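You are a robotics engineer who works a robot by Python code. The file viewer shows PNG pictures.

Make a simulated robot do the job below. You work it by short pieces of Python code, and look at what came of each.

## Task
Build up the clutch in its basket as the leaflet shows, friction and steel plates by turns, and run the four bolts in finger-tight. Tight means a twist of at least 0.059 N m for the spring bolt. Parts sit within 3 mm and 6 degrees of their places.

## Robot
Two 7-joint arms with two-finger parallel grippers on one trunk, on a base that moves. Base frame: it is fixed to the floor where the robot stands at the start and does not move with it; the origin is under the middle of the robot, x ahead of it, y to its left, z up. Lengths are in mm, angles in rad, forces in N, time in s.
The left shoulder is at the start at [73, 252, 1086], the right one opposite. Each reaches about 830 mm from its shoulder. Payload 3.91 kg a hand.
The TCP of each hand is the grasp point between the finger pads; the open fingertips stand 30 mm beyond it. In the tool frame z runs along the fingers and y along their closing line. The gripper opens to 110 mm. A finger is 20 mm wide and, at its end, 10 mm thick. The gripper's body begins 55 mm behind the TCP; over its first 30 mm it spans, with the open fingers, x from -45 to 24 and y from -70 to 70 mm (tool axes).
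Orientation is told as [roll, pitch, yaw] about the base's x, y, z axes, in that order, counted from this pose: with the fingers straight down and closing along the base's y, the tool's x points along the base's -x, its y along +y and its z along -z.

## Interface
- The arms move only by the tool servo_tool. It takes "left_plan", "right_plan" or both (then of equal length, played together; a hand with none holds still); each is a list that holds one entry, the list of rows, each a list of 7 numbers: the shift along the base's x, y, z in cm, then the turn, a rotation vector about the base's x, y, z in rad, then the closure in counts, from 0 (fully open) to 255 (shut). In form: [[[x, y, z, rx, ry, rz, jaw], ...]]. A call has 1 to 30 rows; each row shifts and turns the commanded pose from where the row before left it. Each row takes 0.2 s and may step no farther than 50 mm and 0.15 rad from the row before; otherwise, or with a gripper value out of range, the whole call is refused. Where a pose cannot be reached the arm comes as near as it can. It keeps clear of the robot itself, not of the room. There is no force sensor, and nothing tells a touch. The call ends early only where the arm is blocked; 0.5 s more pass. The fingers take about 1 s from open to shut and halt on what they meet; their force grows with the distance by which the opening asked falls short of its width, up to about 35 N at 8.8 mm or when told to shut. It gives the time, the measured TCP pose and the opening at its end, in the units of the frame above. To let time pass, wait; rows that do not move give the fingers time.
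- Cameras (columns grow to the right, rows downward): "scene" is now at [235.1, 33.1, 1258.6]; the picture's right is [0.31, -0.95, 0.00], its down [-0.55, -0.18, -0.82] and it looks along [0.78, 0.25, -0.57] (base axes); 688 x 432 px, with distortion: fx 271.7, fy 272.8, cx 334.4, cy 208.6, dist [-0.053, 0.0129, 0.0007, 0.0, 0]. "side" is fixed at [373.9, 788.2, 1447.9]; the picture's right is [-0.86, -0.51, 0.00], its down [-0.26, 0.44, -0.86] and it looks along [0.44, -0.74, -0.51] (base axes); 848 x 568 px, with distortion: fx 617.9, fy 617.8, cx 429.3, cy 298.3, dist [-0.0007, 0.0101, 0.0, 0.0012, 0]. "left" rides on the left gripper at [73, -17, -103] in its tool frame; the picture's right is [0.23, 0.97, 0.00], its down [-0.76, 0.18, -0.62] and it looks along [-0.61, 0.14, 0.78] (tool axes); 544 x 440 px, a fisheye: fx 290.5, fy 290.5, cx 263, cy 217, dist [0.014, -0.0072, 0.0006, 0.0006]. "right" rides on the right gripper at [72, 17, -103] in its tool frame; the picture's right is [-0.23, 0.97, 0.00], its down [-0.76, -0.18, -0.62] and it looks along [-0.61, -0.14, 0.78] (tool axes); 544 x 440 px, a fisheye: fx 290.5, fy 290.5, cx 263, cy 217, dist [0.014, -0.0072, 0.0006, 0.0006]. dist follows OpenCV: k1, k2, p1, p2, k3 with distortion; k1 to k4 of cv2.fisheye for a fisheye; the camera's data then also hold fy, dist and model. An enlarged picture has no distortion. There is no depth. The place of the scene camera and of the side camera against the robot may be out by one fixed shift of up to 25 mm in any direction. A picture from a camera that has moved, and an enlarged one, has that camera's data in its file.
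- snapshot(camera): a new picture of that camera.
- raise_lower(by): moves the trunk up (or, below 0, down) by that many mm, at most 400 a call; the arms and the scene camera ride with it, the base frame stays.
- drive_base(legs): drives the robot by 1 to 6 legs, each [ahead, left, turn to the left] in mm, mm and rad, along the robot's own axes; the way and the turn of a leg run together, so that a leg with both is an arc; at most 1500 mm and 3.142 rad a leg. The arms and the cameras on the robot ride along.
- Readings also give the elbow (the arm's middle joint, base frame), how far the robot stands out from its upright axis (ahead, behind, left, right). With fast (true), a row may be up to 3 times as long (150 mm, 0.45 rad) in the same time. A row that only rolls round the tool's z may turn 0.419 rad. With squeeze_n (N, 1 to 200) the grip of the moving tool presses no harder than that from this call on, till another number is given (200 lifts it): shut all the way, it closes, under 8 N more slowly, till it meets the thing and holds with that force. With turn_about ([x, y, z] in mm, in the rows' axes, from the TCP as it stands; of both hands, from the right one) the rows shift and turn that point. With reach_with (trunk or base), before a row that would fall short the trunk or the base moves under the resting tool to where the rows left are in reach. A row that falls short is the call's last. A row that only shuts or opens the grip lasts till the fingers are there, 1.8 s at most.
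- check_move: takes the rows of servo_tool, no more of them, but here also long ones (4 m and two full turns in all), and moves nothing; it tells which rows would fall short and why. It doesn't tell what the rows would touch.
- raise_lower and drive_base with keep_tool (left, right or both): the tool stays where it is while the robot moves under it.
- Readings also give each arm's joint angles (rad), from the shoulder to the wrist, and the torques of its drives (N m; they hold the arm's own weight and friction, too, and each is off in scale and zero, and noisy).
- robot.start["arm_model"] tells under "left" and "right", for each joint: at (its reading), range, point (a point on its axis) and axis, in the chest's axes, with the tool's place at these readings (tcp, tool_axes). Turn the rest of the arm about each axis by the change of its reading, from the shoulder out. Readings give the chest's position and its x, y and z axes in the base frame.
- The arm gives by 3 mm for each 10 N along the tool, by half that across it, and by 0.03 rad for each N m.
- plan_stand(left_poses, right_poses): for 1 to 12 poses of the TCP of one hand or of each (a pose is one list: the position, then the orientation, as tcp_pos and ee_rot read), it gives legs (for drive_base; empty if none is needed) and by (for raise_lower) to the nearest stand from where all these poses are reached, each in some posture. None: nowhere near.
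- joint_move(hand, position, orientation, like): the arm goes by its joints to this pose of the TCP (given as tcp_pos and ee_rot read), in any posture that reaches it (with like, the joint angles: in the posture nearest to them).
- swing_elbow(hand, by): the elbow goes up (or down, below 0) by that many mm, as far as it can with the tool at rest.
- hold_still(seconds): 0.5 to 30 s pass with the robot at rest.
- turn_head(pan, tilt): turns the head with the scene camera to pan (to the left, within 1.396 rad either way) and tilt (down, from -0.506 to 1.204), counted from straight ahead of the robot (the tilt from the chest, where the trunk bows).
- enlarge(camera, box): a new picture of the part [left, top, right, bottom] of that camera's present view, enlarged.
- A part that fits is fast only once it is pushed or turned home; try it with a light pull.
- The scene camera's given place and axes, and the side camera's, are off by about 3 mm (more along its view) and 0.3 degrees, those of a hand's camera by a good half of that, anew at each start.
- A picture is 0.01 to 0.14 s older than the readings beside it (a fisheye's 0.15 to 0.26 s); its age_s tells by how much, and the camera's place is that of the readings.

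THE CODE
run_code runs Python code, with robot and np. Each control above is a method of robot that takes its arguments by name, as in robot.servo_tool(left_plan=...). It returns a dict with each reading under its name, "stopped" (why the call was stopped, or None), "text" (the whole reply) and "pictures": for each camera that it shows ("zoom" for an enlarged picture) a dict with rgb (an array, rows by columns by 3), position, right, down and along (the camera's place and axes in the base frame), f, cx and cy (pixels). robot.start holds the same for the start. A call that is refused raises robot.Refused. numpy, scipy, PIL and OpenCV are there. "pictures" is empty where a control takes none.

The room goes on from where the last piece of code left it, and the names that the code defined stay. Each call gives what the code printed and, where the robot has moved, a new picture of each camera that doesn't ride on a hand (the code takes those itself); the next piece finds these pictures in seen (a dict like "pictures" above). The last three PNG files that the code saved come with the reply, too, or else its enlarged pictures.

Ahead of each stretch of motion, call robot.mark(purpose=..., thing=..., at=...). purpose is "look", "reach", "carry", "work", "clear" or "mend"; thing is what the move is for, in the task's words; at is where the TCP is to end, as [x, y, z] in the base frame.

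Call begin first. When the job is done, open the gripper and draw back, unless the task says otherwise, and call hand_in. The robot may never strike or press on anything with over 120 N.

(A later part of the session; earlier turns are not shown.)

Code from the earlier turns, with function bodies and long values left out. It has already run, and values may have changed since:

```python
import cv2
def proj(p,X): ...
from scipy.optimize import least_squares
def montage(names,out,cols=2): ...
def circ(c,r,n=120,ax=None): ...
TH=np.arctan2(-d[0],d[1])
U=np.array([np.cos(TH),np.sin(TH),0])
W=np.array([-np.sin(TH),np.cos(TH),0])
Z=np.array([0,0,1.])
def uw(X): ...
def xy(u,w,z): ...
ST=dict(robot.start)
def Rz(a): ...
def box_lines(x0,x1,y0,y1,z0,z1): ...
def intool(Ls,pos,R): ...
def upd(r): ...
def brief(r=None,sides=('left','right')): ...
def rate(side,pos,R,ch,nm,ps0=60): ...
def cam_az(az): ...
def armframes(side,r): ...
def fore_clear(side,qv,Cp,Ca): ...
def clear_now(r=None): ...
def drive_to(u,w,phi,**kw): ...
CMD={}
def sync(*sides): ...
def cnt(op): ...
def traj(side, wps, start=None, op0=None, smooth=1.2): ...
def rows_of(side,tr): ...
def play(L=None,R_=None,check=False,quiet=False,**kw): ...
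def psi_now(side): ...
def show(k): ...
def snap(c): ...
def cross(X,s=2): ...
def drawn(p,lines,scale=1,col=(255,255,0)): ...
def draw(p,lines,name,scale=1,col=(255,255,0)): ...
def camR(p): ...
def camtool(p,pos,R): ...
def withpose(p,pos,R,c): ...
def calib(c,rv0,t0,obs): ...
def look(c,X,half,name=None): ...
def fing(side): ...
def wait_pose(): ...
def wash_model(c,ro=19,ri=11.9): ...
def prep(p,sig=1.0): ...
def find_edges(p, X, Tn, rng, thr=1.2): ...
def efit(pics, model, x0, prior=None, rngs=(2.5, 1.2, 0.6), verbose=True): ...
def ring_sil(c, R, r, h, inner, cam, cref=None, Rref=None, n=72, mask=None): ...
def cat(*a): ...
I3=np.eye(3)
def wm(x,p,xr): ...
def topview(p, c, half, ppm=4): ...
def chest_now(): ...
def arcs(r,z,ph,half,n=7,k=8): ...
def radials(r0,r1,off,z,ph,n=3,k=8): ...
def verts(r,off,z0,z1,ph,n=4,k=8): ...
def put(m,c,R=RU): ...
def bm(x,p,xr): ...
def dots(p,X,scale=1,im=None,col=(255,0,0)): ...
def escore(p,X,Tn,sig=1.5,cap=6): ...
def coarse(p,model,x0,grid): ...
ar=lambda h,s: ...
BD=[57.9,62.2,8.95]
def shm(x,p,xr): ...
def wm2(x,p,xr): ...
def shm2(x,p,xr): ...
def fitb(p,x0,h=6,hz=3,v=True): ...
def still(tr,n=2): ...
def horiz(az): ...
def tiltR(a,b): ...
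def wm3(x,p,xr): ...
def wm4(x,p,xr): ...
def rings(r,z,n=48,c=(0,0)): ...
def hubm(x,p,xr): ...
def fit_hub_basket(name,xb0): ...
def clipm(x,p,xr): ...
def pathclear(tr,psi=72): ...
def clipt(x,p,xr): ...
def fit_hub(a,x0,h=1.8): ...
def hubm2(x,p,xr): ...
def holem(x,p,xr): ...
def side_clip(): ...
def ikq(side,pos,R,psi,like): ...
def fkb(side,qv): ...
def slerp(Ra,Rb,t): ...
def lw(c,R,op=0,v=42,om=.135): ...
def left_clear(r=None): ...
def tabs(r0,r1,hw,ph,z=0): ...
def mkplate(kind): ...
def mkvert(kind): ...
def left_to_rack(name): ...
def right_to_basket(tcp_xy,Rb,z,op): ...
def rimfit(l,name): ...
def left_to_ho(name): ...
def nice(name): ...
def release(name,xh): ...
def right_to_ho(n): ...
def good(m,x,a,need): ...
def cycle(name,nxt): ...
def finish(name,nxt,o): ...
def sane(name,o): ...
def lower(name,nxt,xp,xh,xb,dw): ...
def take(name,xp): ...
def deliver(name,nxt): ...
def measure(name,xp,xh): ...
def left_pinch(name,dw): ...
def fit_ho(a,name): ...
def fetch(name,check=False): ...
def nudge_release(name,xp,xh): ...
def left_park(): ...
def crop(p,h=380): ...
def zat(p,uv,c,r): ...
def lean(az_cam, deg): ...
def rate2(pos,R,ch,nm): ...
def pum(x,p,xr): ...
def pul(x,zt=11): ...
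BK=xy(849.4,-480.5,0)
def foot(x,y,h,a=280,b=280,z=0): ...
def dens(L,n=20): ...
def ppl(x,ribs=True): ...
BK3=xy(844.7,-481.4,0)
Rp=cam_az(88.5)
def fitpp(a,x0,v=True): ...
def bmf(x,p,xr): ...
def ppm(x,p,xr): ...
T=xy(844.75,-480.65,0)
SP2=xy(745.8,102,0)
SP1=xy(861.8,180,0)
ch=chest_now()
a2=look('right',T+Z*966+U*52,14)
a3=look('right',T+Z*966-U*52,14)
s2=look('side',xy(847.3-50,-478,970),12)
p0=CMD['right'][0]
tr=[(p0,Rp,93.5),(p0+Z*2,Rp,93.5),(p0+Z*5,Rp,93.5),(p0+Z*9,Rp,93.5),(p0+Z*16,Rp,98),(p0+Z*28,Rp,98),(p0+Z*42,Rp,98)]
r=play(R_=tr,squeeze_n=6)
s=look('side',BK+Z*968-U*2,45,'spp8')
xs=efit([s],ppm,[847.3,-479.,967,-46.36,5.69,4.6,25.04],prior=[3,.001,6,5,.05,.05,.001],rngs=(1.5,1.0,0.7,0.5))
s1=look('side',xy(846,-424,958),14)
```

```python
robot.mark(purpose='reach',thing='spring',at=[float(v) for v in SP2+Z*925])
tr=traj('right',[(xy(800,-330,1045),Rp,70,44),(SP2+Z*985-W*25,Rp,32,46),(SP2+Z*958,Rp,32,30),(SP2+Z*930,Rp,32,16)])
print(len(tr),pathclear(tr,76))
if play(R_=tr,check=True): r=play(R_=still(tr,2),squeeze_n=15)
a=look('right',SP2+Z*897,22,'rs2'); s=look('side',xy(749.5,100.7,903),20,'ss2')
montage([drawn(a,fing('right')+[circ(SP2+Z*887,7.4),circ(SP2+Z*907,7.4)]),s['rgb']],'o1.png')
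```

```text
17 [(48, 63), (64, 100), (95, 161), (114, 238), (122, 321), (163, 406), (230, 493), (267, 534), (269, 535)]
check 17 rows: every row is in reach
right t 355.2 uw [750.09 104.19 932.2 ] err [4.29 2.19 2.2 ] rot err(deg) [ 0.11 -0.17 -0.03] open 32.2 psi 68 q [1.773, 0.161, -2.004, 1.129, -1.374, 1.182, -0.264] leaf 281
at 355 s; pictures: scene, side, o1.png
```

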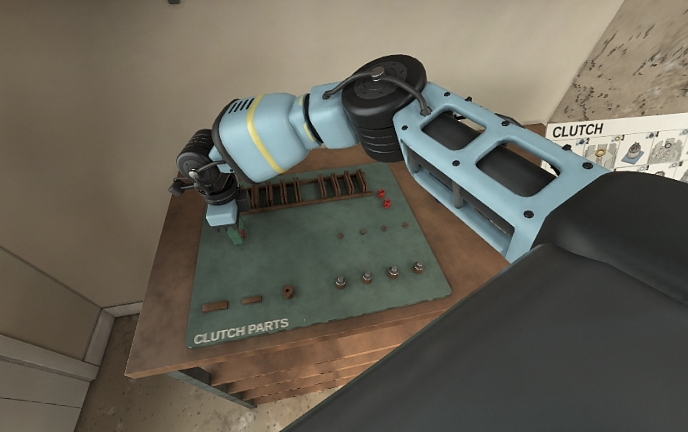

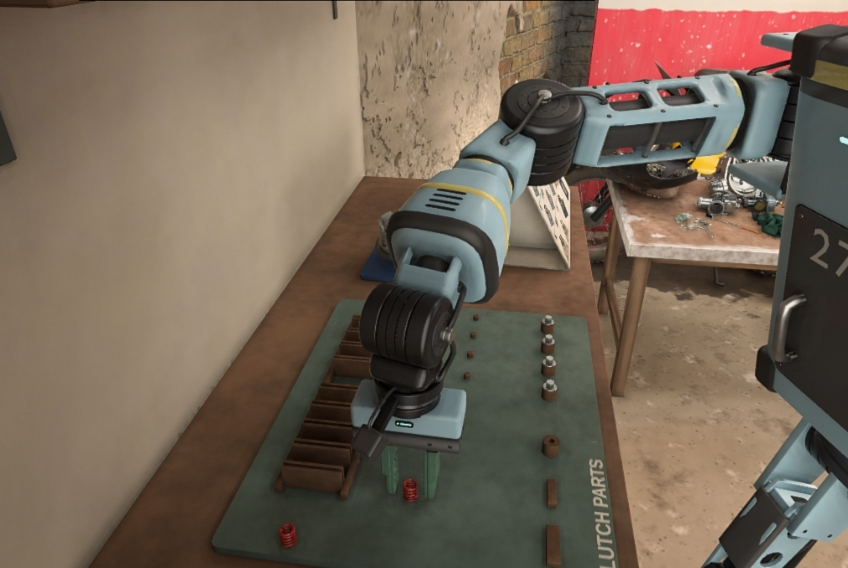

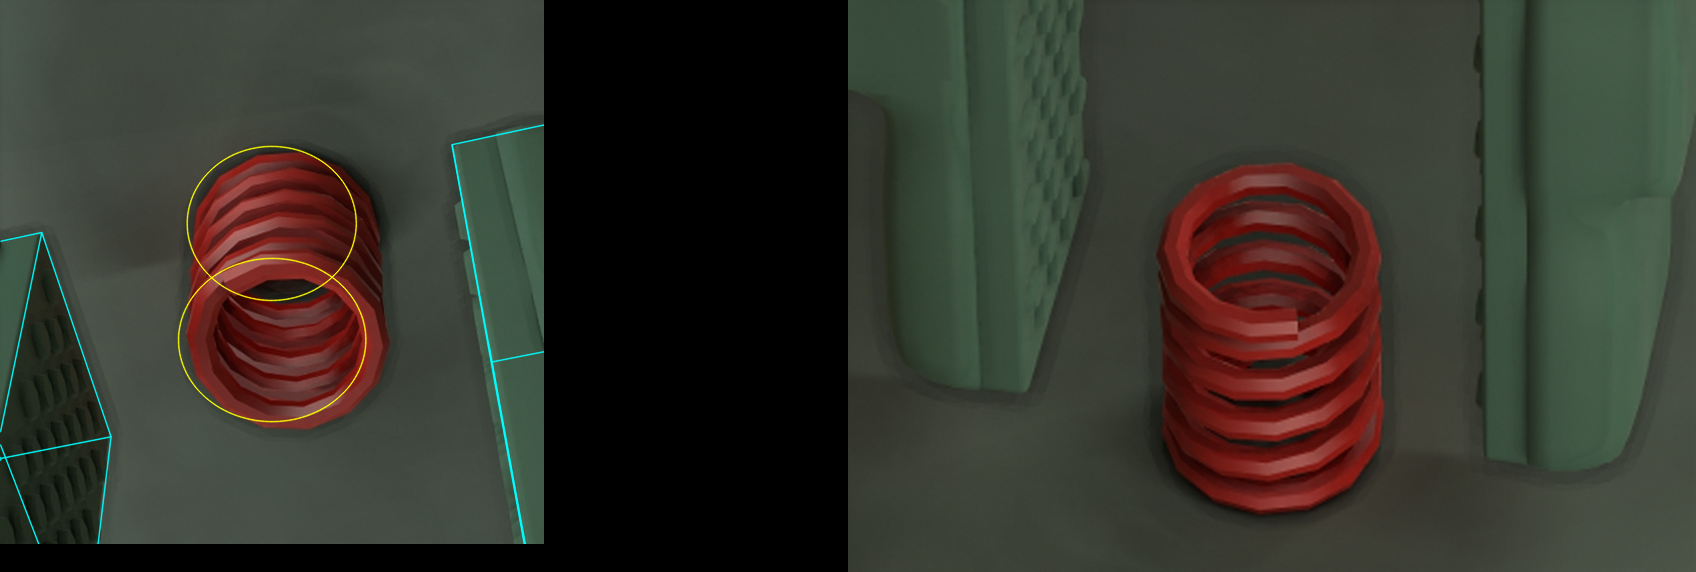

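```python
def redmask(p):
    im=p['rgb'].astype(float); r_,g_,b_=im[...,0],im[...,1],im[...,2]
    return ((r_>1.45*g_+4)&(r_>1.45*b_+4)&(np.abs(g_-b_)<0.22*r_)).astype(np.uint8)
def sprhull(x,p):
    # u,w,z bottom,r,h[,tilt about u, tilt about w]
    R=tiltR(x[5],x[6]) if len(x)>5 else I3; c=xy(*x[:3]); t=np.arange(90)*2*np.pi/90; e=np.c_[np.cos(t),np.sin(t),0*t]; out=[]
    for zz,rr in((0.2,x[3]-1),(0.6,x[3]-.3),(1.3,x[3]),(x[4]-1.3,x[3]),(x[4]-.6,x[3]-.3),(x[4]-.2,x[3]-1)): out.append(c+(e*rr+[0,0,zz])@R.T)
    return proj(p,np.concatenate(out))
def sprpts(p,x0,margin=2.5):
    m=redmask(p); uv=sprhull([x0[0],x0[1],x0[2]-margin,x0[3]+margin,x0[4]+2*margin,*x0[5:]],p)
    roi=np.zeros_like(m); cv2.fillConvexPoly(roi,cv2.convexHull(uv.astype(np.int32)),1); m=cv2.morphologyEx(m*roi,cv2.MORPH_OPEN,np.ones((3,3),np.uint8))
    pts=np.argwhere(m)[:,::-1].astype(float); return pts[ConvexHull(pts).vertices]
from scipy.spatial import ConvexHull
def sprfit(ps,x0,prior,dirs=None,v=True):
    x0=np.array(x0,float); obs=[]
    for k,p in enumerate(ps):
        an=np.radians(np.arange(0,360,10.) if dirs is None or dirs[k] is None else dirs[k]); N=np.c_[np.cos(an),-np.sin(an)]
        mm=((xy(*x0[:3])+Z*10-p['position'])@p['along'])/p['f']; obs.append((p,N,(sprpts(p,x0)@N.T).max(0)+.5,mm))
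    def f(x): return np.concatenate([((sprhull(x,p)@N.T).max(0)-h)*mm/0.15 for p,N,h,mm in obs]+[(x-x0)/np.array(prior)])
    s_=least_squares(f,x0,loss='soft_l1')
    if v: print('   spr rms',np.round(np.sqrt(np.mean((s_.fun[:-len(x0)]*.15)**2)),2))
    return s_.x
def sprl(x):
    R=tiltR(x[5],x[6]) if len(x)>5 else I3; c=xy(*x[:3]); ax=(R[:,0],R[:,1])
    return [circ(c+R[:,2]*1,x[3],ax=ax),circ(c+R[:,2]*(x[4]-1),x[3],ax=ax),circ(c+R[:,2]*(x[4]-1),x[3]-2.1,ax=ax)]
xs=sprfit([s],[749.5,100.7,889,7.8,20],[3,3,.01,1,3]); print(xs)
xa=sprfit([a],[747,102,887,xs[3],xs[4]],[3,3,2,.02,.1]); print(xa)
xa2=sprfit([a],[747,102,887,xs[3],xs[4]],[3,3,.01,1,3]); print(xa2)
montage([drawn(a,sprl(xa2)),drawn(s,sprl(xs))],'o1.png')
```

```text
spr rms 0.05
[749.39 102.34 889.     8.14  20.67]
   spr rms 0.08
[746.82 100.79 886.11   8.14  20.66]
   spr rms 0.08
[746.92 101.21 887.     8.1   20.47]
at 355 s; pictures: o1.png
```

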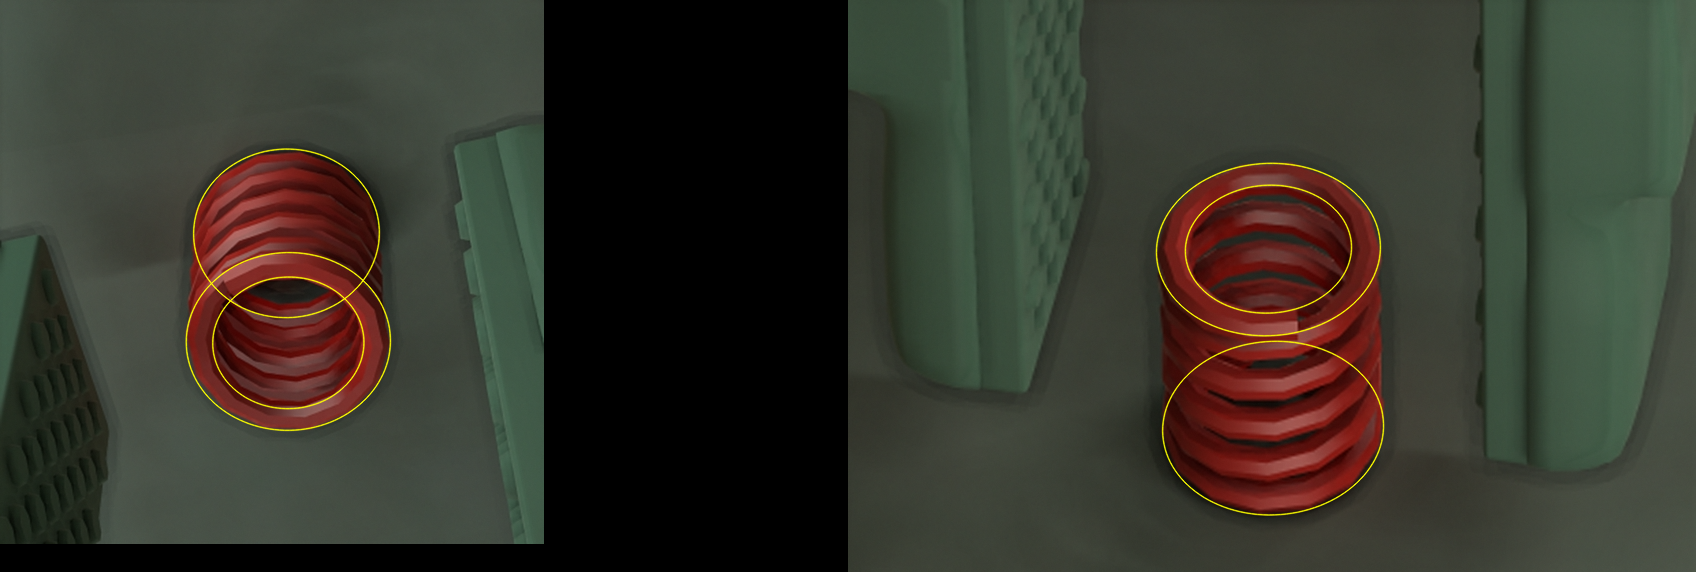

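```python
G=xy(746.9,101.1,0)
tr=traj('right',[(G+Z*925,Rp,32,6)])+[(G+Z*925,Rp,0)]
r=play(R_=still(tr,1),squeeze_n=15)
a=look('right',G+Z*897,22,'rs2b'); s=look('side',xy(749.5,102,903),20,'ss2b')
xa=sprfit([a],[746.9,101.2,887,8.12,20.55],[3,3,1,.02,.05],dirs=[np.r_[50:131:10.,230:311:10.]]); print(xa)
montage([drawn(a,sprl(xa)),s['rgb']],'o1.png')
```

```text
right t 357.2 uw [751.69 102.03 926.1 ] err [4.79 0.93 1.1 ] rot err(deg) [0.29 0.22 0.31] open 15.7 psi 69 q [1.761, 0.161, -2.002, 1.112, -1.372, 1.18, -0.286] leaf 280
   spr rms 0.33
[746.94 101.94 887.61   8.12  20.55]
at 357 s; pictures: scene, side, o1.png
```

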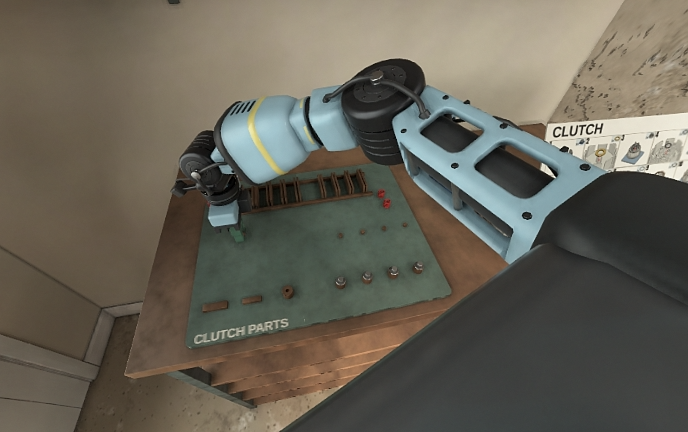

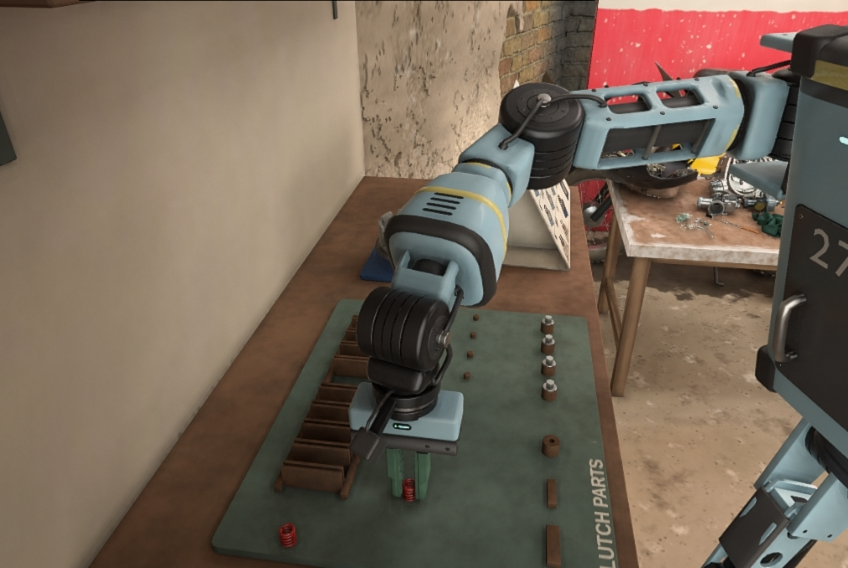

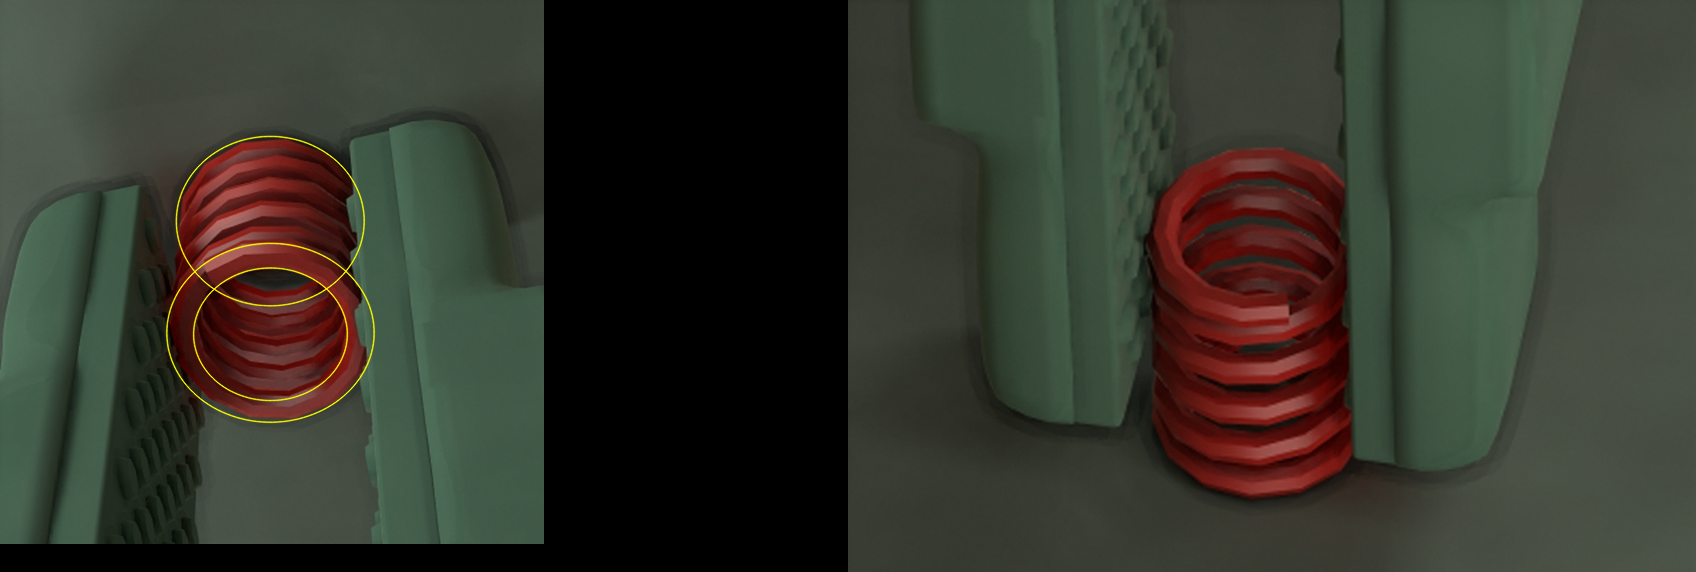

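```python
def post(k,c=(844.6,-481.3)):
    an=np.radians(43.65+90*k); return xy(c[0]+25*np.cos(an),c[1]+25*np.sin(an),0)
T=post(0)-W*0.8
robot.mark(purpose='carry',thing='spring',at=[float(v) for v in T+Z*1001])
tr=traj('right',[(G+Z*955,Rp,0,18),(G+Z*990-W*30,Rp,0,36),(xy(820,-330,1045),Rp,0,46),(T+Z*1044,Rp,0,38),(T+Z*1027,Rp,0,14)])
print(len(tr),pathclear(tr,76)[-3:])
if play(R_=tr,check=True): r=play(R_=still(tr,2))
a=look('right',post(0)+Z*980,26,'rs2c'); s=look('side',post(0,(847.2,-479))+Z*990,20,'ss2c'); a2=look('right',BK3+Z*975,68,'rs2d')
c1=look('scene',post(0,(849,-481))+Z*990,40)
montage([a['rgb'],s['rgb'],a2['rgb'],c1['rgb']],'o1.png')
```

```text
19 [(65, 104), (54, 85), (42, 83)]
check 19 rows: every row is in reach
right t 361.5 uw [ 867.65 -463.57 1027.9 ] err [4.96 1.28 0.9 ] rot err(deg) [0.29 0.22 0.43] open 15.7 psi 74 q [1.983, 1.164, -2.037, 0.988, -1.347, 1.401, -1.415] leaf 47
at 362 s; pictures: scene, side, o1.png
```

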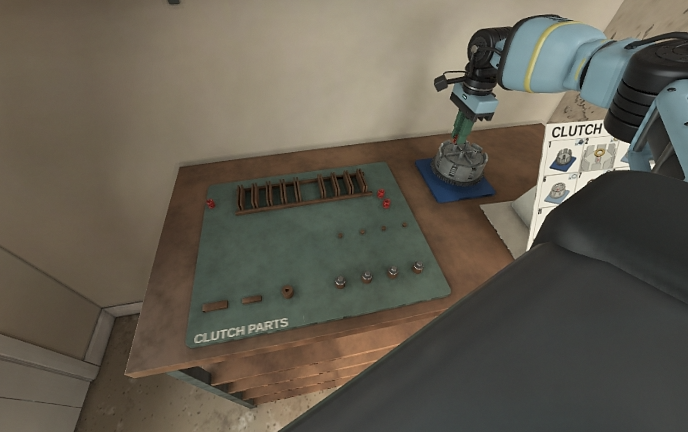

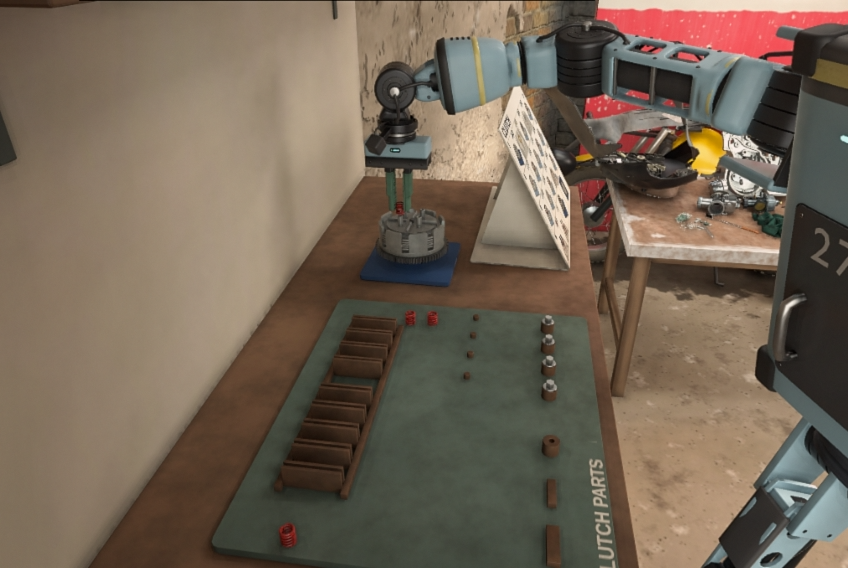

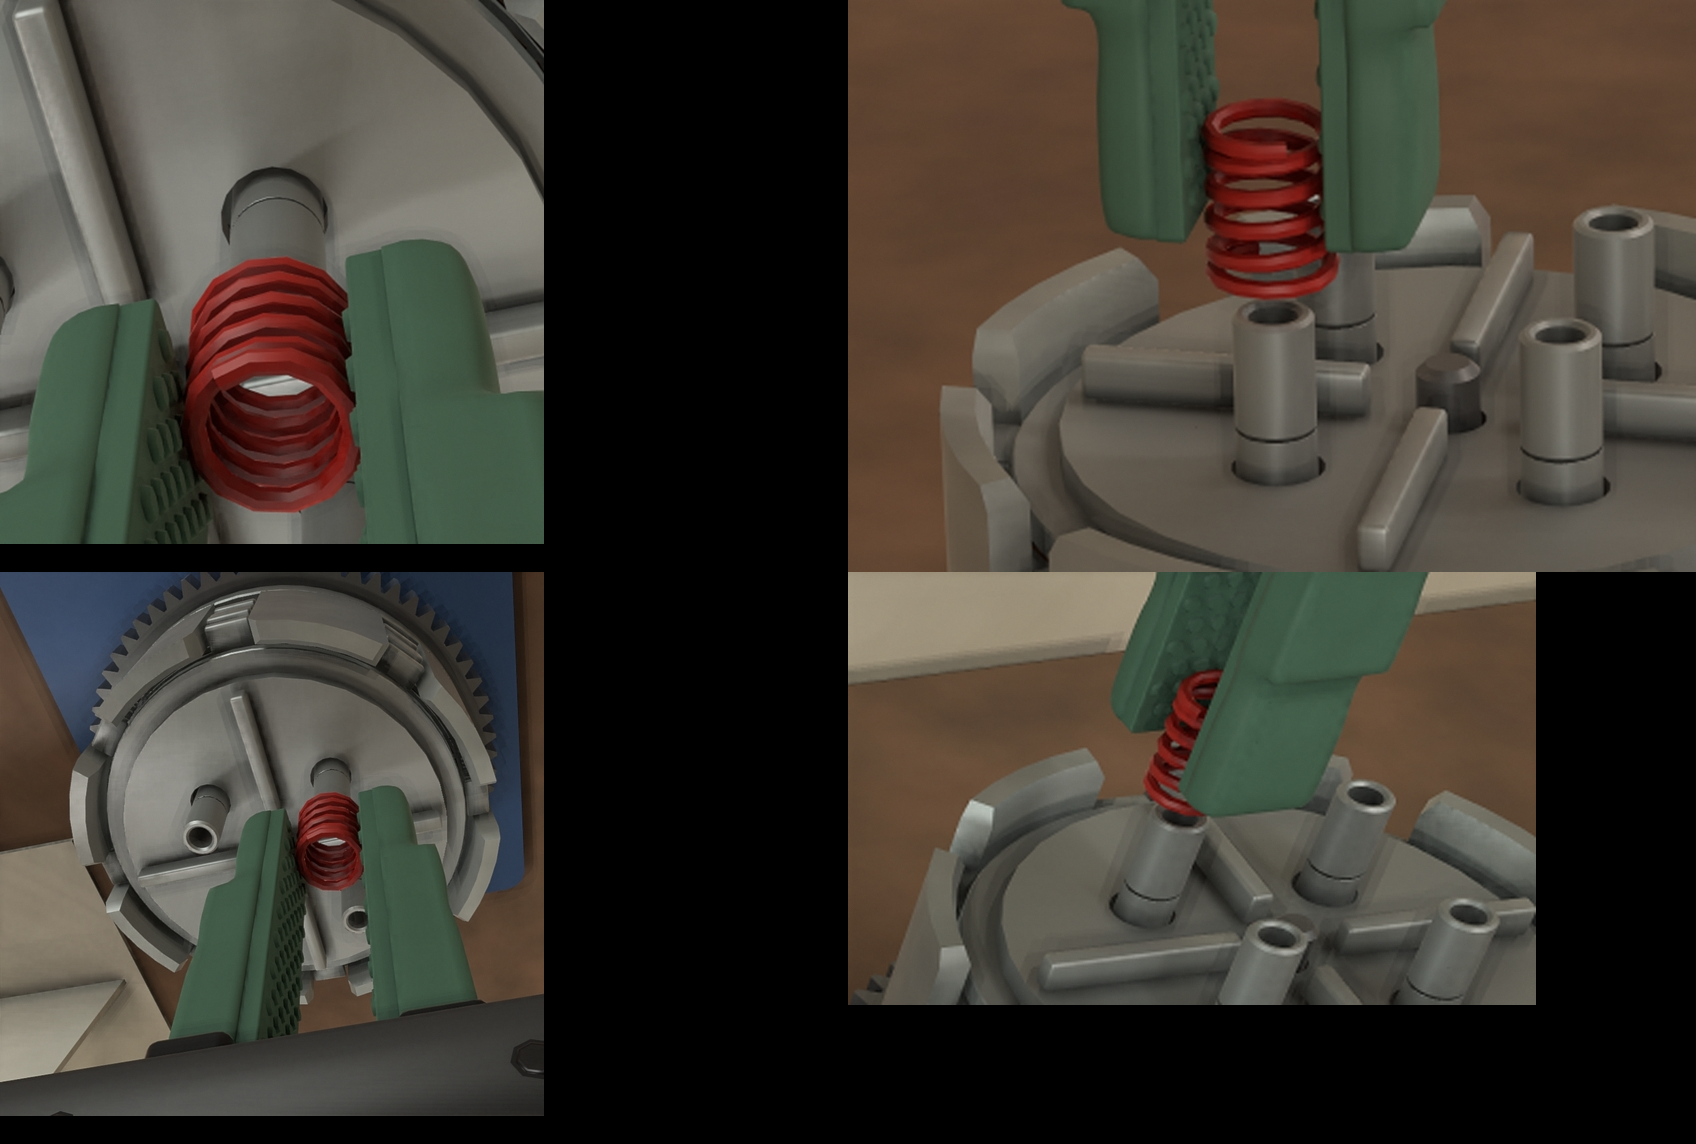

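```python
def notfinger(p,X,rad=3):
    im=p['rgb'].astype(float); g=((im[...,1]>im[...,0]*1.25+3)&(im[...,1]>im[...,2]*1.05))|(redmask(p)>0)
    g=cv2.dilate(g.astype(np.uint8),np.ones((2*rad+1,2*rad+1),np.uint8)); uv=np.round(proj(p,X)).astype(int); H,Wd=g.shape
    ins=(uv[:,0]>=0)&(uv[:,0]<Wd)&(uv[:,1]>=0)&(uv[:,1]<H); o=np.zeros(len(X),bool); o[ins]=g[uv[ins,1],uv[ins,0]]==0
    # hide what lies behind the gripper's body
    if 'cmd' in p:
        P0,R0_=p['cmd']; c=(p['position']-P0)@R0_; Y=(X-P0)@R0_; t=(-55-c[2])/(Y[:,2]-c[2]); xx=c[0]+t*(Y[:,0]-c[0]); o&=xx>27
    return o
_mc={}
def asm(x,p,xr,posts=(0,1,2,3)):
    def g(x):
        out=[bm(np.r_[x[:4],BD],p,None)]
        for k in posts:
            an=np.radians(x[3]+45.1+90*k); c=xy(x[0]+25*np.cos(an),x[1]+25*np.sin(an),x[2]+x[4])
            out.append(ring_sil(c,I3,3.53,0,False,p['position'],n=20))
        return cat(*out)
    key=(id(p),tuple(np.round(xr,4)),posts)
    if key not in _mc: _mc[key]=notfinger(p,g(xr)[0])
    X,T_=g(x); m=_mc[key]; return X[m],T_[m]
def fitasm(p,x0,h=4,posts=(0,1,2,3),v=True):
    md=lambda x,p,xr: asm(x,p,xr,posts)
    x1=coarse(p,md,np.r_[x0[:3],-1.45,16.2],{0:ar(h,.8),1:ar(h,.8),2:ar(1.5,1.5)})
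    x=efit([p],md,x1,prior=[5,5,5,2,.3],rngs=(1.2,.7,.5),verbose=v); p['asm']=x; p['asmX']=md(x,p,x)[0]; return x
def postof(x,k): an=np.radians(x[3]+45.1+90*k); return np.array([x[0]+25*np.cos(an),x[1]+25*np.sin(an),x[2]+x[4]])
def dotted(p,X,L=(),scale=1):
    im=drawn(p,list(L),scale=scale)
    for q in (proj(p,X)+.5)*scale-.5: cv2.circle(im,(int(round(q[0])),int(round(q[1]))),1,(0,255,0),-1)
    return im
xb=fitasm(a2,[844.6,-481.3,968],posts=(1,3)); print(xb, postof(xb,0))
xa=sprfit([a],[*uw(T+W*.8)[:2],1027-37.4,8.12,20.55],[3,3,.5,.02,.05],dirs=[np.r_[60:131:10.,230:301:10.]]); print(xa)
pc=xy(*postof(xb,0))
montage([dotted(a2,a2['asmX']),drawn(a,sprl(xa)+[(circ(pc-Z*14,5),(0,255,255)),(circ(pc-Z*20.7,5.65),(0,255,255))])],'o1.png')
```

```text
fit right pts 162 found 147 inl 128 med 0.06
[ 844.92 -481.92  967.62   -1.81   16.31] [ 863.12 -464.78  983.93]
   spr rms 0.08
[ 862.92 -464.51  988.71    8.11   20.54]
at 362 s; pictures: o1.png
```

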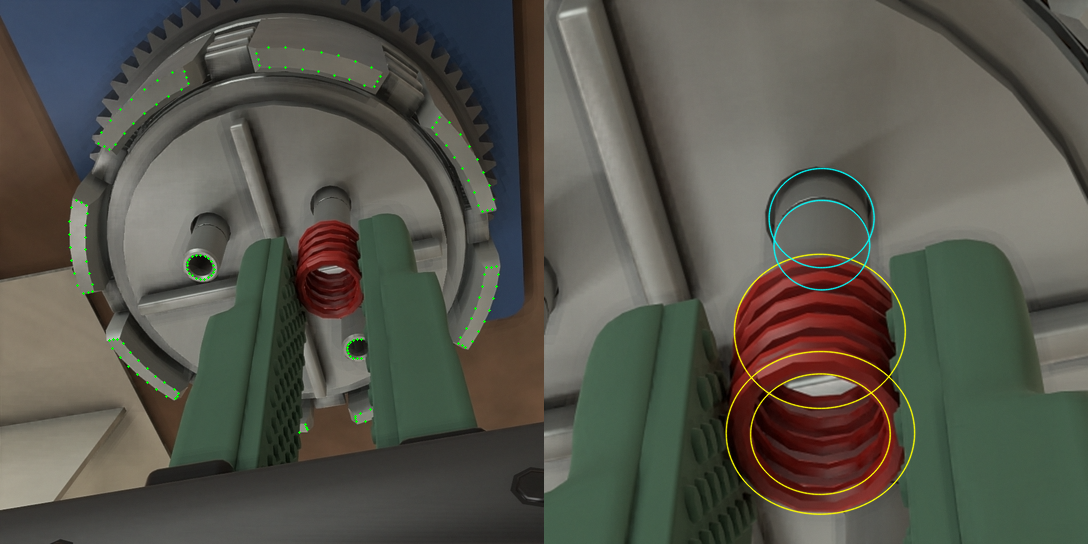

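```python
T=T+U*0.2-W*0.45
r=play(R_=still(traj('right',[(T+Z*1021,Rp,0,5),(T+Z*1001.6,Rp,0,8)]),2))
a=look('right',post(0)+Z*972,26,'rs2e'); s=look('side',post(0,(847.2,-479))+Z*978,20,'ss2e')
montage([a['rgb'],s['rgb']],'o1.png')
```

```text
right t 363.0 uw [ 868.06 -461.25 1004.2 ] err [5.17 4.04 2.6 ] rot err(deg) [0.29 0.11 0.43] open 15.7 psi 70 q [1.997, 1.161, -2.117, 1.002, -1.302, 1.332, -1.415] leaf 34
at 363 s; pictures: scene, side, o1.png
```

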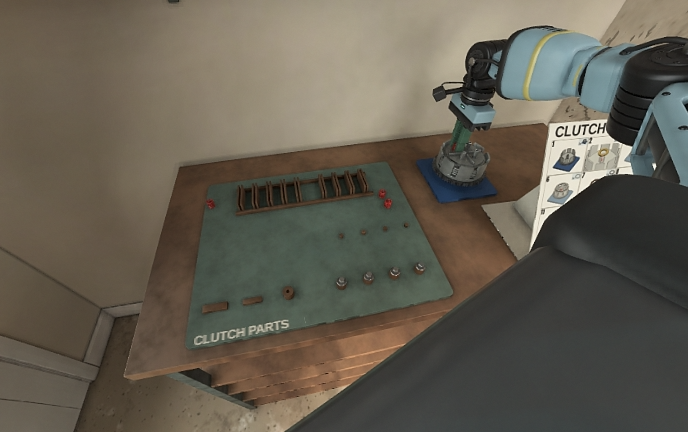

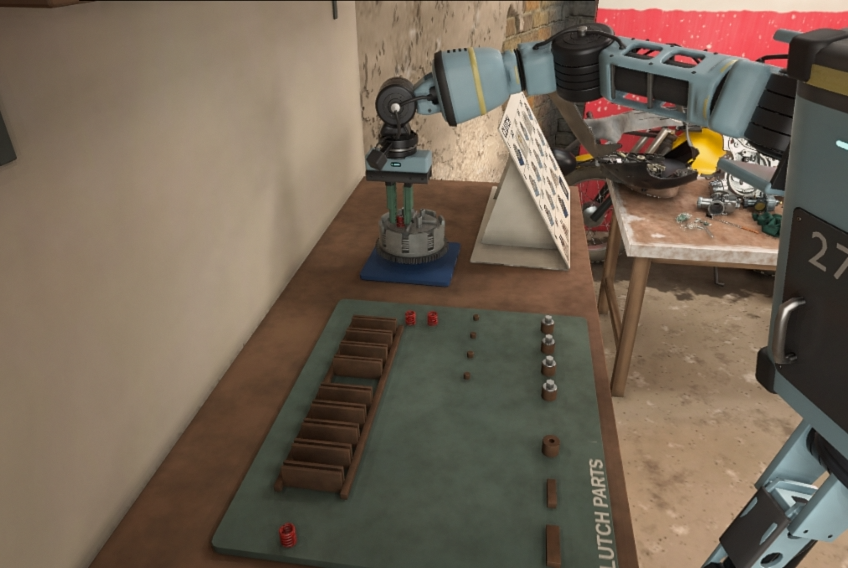

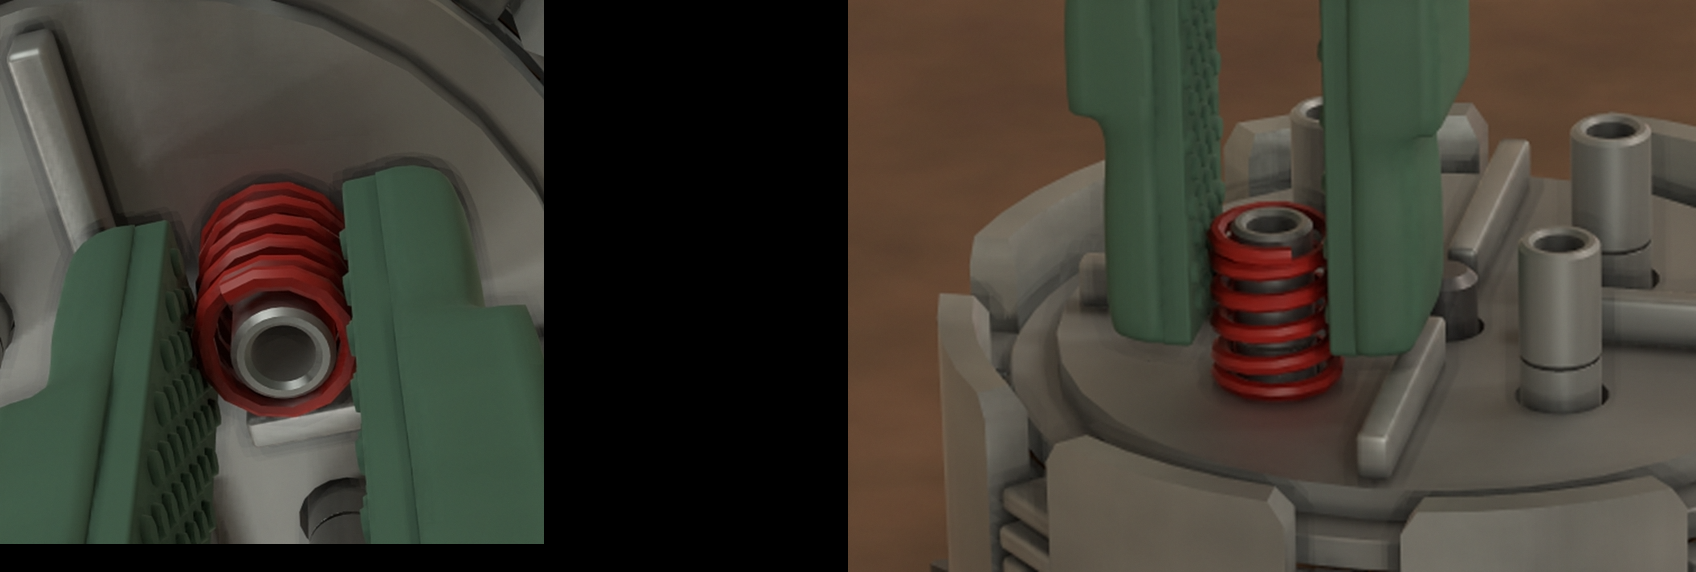

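```python
s1=look('side',xy(865.5,178.8,900),14); xs1=sprfit([s1],[865.5,179.8,889,8.14,20.67],[3,3,.01,.1,.5]); print(xs1)
def leanpose(bottom,az,dg=-35):
    R=lean(az,dg); d=Rz(TH+np.radians(az))@np.array([1.,0,0]); return bottom+6*d+12.2*Z-30*R[:,2],R
ch=chest_now(); print(ch[0])
for az in (-20,-46,-70,-90,-110):
    for k in (1,):
        p_,R=leanpose(post(k,(849,-481))+Z*965,az); rate2(p_,R,ch,(k,az))
for nm,pp_ in {'b1':(591.7,-96.5),'b2':(592,-151.5),'b3':(591.8,-206),'b4':(591.7,-260.5),'s3':(809.8,-250.9),'s4':(775.6,-254.5)}.items():
    rate2(xy(*pp_,940),Rp,ch,nm)
for k in range(4): rate2(post(k,(849,-481))+Z*1018,Rp,ch,('bolt at post',k))
print(robot.start['arm_model']['right'] if False else [ (j['range']) for j in robot.start['arm_model']['right']['joints']] if 'joints' in robot.start['arm_model']['right'] else robot.start['arm_model']['right'].keys())
```

```text
spr rms 0.19
[865.36 180.08 889.     8.15  20.19]
[ 206.8   61.5 1246.2]
   (1, -20) D 442 [(80, -3), (90, -6)] []
   (1, -46) D 454 [(75, 17), (80, 13), (90, 8)] []
   (1, -70) D 489 [(65, 41), (70, 33), (75, 25), (80, 19), (90, 10)] [array([ 2.13,  1.25, -2.28,  1.6 , -2.06,  1.43,  2.02])]
   (1, -90) D 527 [(55, 68), (60, 60), (65, 53), (70, 46), (75, 39), (80, 32), (90, 18)] [array([ 1.99,  1.15, -2.13,  1.41, -1.93,  1.57,  2.22])]
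   (1, -110) D 568 [(55, 79), (60, 72), (65, 62), (70, 53), (75, 44), (80, 35), (90, 21)] [array([ 1.88,  1.04, -2.04,  1.16, -1.79,  1.69,  2.39])]
   b1 D 333 [(55, 186), (60, 162), (65, 140), (70, 119), (75, 100), (80, 84), (90, 64)] [array([ 1.94,  0.79, -2.16,  2.24, -1.79,  1.13,  0.27])]
   b2 D 311 [(55, 160), (60, 139), (65, 119), (70, 101), (75, 86), (80, 74), (90, 61)] [array([ 1.99,  0.98, -2.23,  2.32, -1.83,  1.14,  0.17])]
   b3 D 298 [(65, 114), (70, 103), (75, 95), (80, 89), (90, 82)] [array([ 2.08,  1.17, -2.35,  2.37, -1.86,  1.14,  0.02])]
   b4 D 294 [(75, 110), (80, 107), (90, 104)] []
   s3 D 503 [(55, 110), (60, 97), (65, 84), (70, 71), (75, 60), (80, 51), (90, 40)] [array([ 1.89,  1.03, -2.07,  1.53, -1.49,  1.17, -0.72])]
   s4 D 470 [(55, 106), (60, 94), (65, 82), (70, 70), (75, 60), (80, 51), (90, 42)] [array([ 1.94,  1.1 , -2.13,  1.69, -1.54,  1.15, -0.63])]
   ('bolt at post', 0) D 588 [(60, 55), (65, 49), (70, 43), (75, 37), (80, 31), (90, 20)] [array([ 2.06,  1.16, -2.17,  1.02, -1.3 ,  1.35, -1.41])]
   ('bolt at post', 1) D 555 [(65, 44), (70, 38), (75, 32), (80, 25), (90, 11)] [array([ 2.27,  1.27, -2.37,  1.24, -1.33,  1.31, -1.31])]
   ('bolt at post', 2) D 569 [(65, 41), (70, 36), (75, 30), (80, 24), (90, 11)] [array([ 2.26,  1.29, -2.37,  1.16, -1.31,  1.33, -1.41])]
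   ('bolt at post', 3) D 601 [(55, 55), (60, 50), (65, 45), (70, 40), (75, 35), (80, 29), (90, 19)] [array([ 2.03,  1.18, -2.14,  0.91, -1.28,  1.36, -1.52])]
dict_keys(['at', 'range', 'point', 'axis', 'slides', 'tcp', 'tool_axes'])
at 363 s; pictures: 649_zoom.png
```

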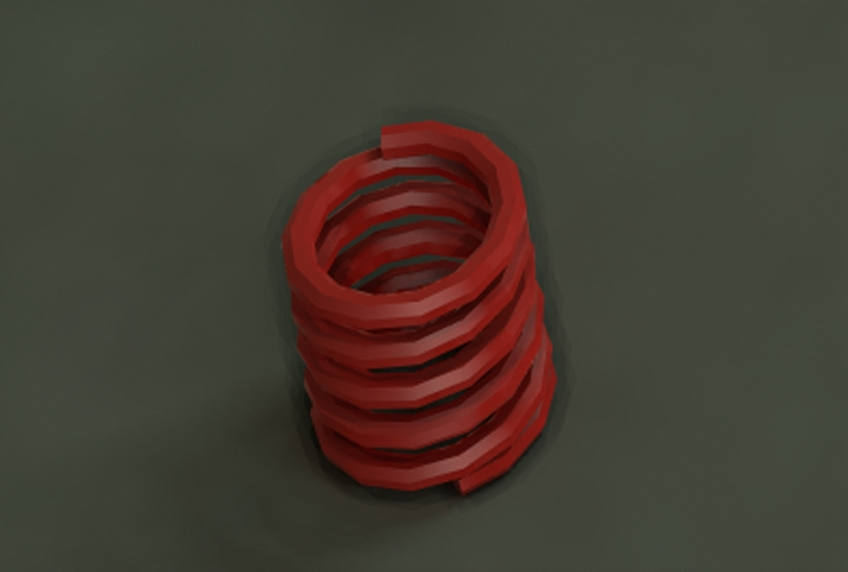

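```python
print(robot.start['arm_model']['right']['range'])
SP1=xy(865.36-2.5,180.08-0.6,887.3)
G1,RL=leanpose(SP1,38)
p0=CMD['right'][0]
tr=traj('right',[(p0+Z*22,Rp,25,14),(p0+Z*40+W*15,Rp,25,30),(xy(820,-250,1040),slerp(Rp,RL,0.35),32,46),(G1+Z*55-W*25-U*10,RL,32,46),(G1+Z*28,RL,32,26),(G1+Z*4,RL,32,14)],op0=25)
print(len(tr),pathclear(tr,72)); print(play(R_=[(p0,Rp,25)]+tr,check=True))
```

```text
[[-1.15192, 2.96706], [-0.40143, 2.56563], [-2.56563, 2.56563], [0.03491, 2.51327], [-2.86234, 2.86234], [-2.00713, 2.00713], [-3.00197, 3.00197]]
20 [(33, 80), (57, 89), (72, 132), (98, 179), (118, 244), (122, 314), (151, 392), (209, 474), (270, 540), (286, 551)]
check 21 rows: every row is in reach
True
at 363 s; pictures: scene, side
```

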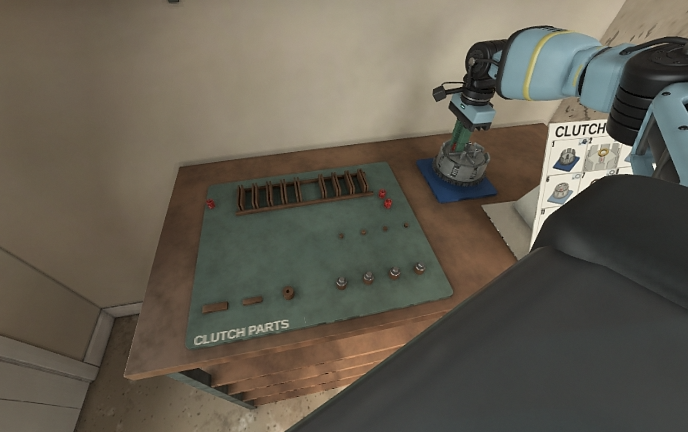

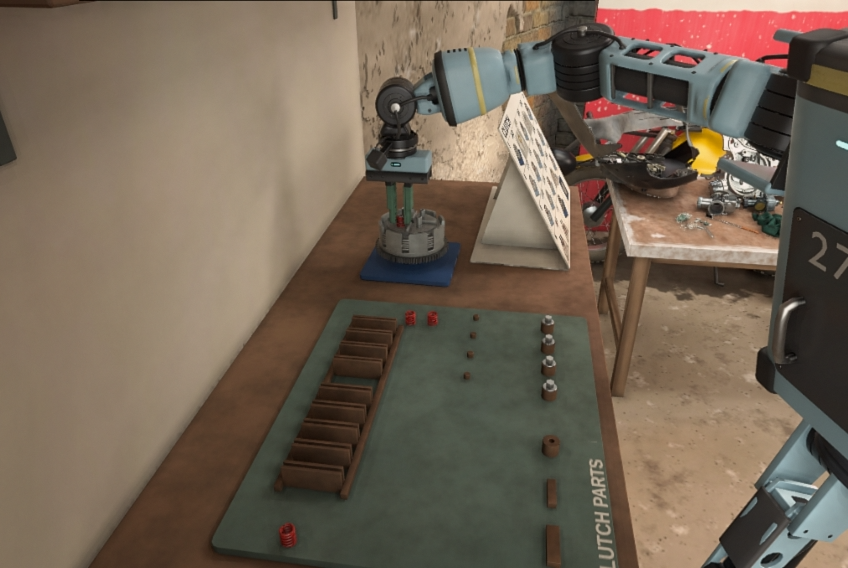

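```python
robot.mark(purpose='clear',thing='spring',at=[float(v) for v in p0+Z*30])
r=play(R_=[(p0,Rp,25)],quiet=True); print(ST['right_opening'])
robot.mark(purpose='reach',thing='spring',at=[float(v) for v in G1])
r=play(R_=still(tr,2))
a=look('right',SP1+Z*10,24,'rs1'); s=look('side',xy(865.4,180,903),22,'ss1'); sb=look('side',BK+Z*975-U*2,30)
xa=sprfit([a],[*uw(SP1),8.12,20.55],[3,3,1.5,.02,.05]); print(xa)
montage([drawn(a,sprl(xa)+fing('right')),drawn(s,fing('right')),sb['rgb']],'o1.png')
```

```text
24.5
right t 368.3 uw [859.51 174.05 929.6 ] err [5.48 1.47 1.53] rot err(deg) [ 0.14 -0.41  0.29] open 32.8 psi 70 q [1.665, 0.094, -1.984, 0.909, -1.834, 0.665, 0.764] leaf 294
   spr rms 0.06
[862.03 179.82 887.41   8.12  20.55]
at 368 s; pictures: scene, side, o1.png
```

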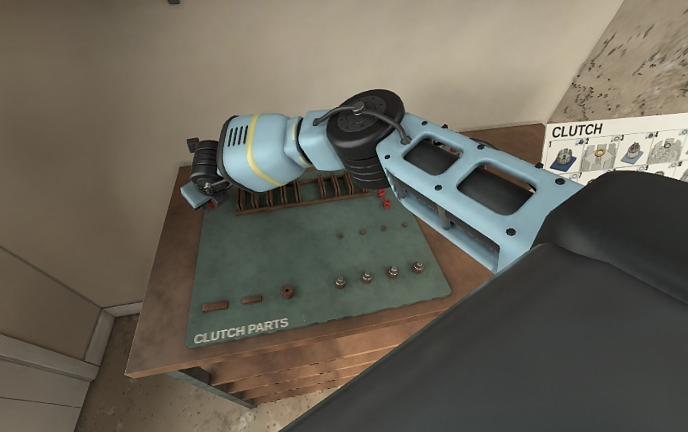

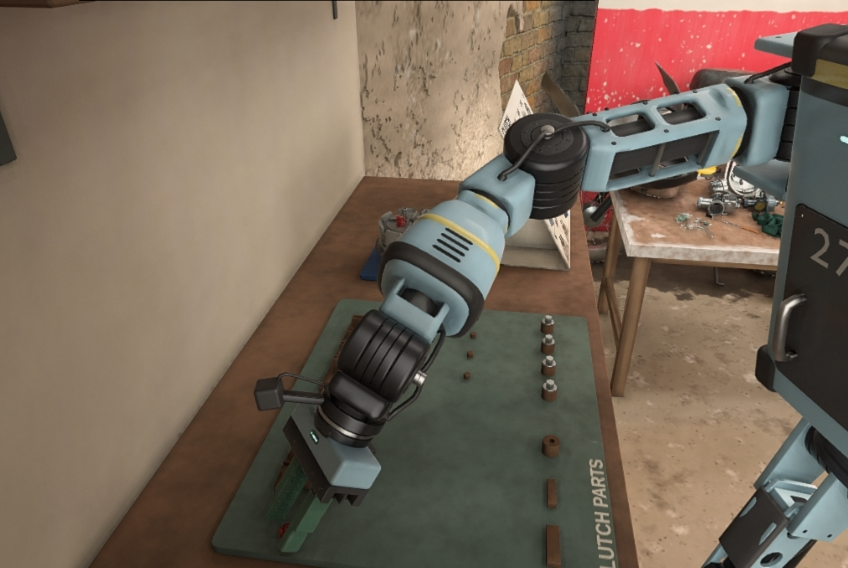

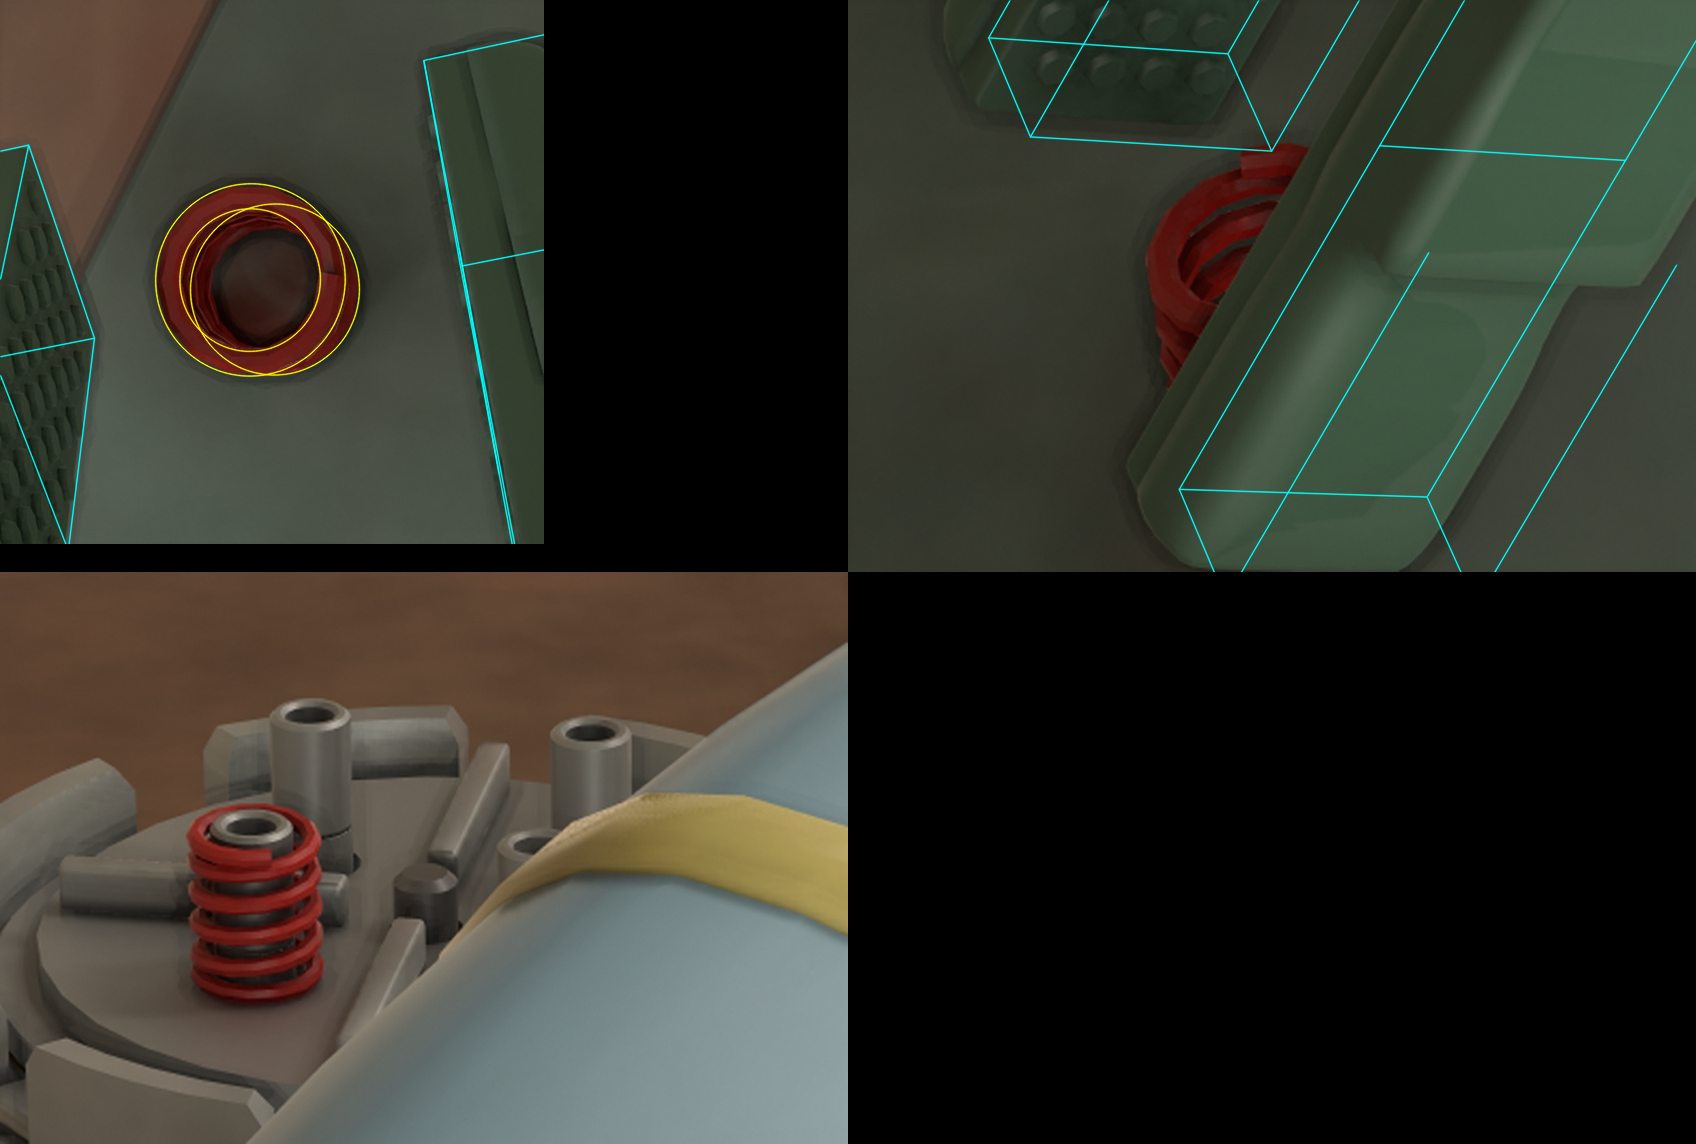

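```python
SP1=xy(862.03,179.82,887.4); G1,RL=leanpose(SP1,38)
tr=traj('right',[(G1,RL,32,5)])+[(G1,RL,0)]
r=play(R_=still(tr,1),squeeze_n=15)
a=look('right',SP1+Z*10,24,'rs1b')
xa=sprfit([a],[*uw(SP1),8.12,20.55],[3,3,1,.02,.05],dirs=[np.r_[50:231:10.,250:311:10.]]); print(xa)
s=look('side',xy(865.4,180,903),22,'ss1b')
montage([drawn(a,sprl(xa)),s['rgb']],'o1.png')
```

```text
right t 370.6 uw [859.17 175.59 927.2 ] err [5.97 2.67 3.03] rot err(deg) [ 0.11 -0.29  0.32] open 16.1 psi 70 q [1.656, 0.087, -1.984, 0.897, -1.836, 0.66, 0.761] leaf 296
   spr rms 0.06
[861.3  179.08 887.4    8.12  20.55]
at 371 s; pictures: scene, side, o1.png
```

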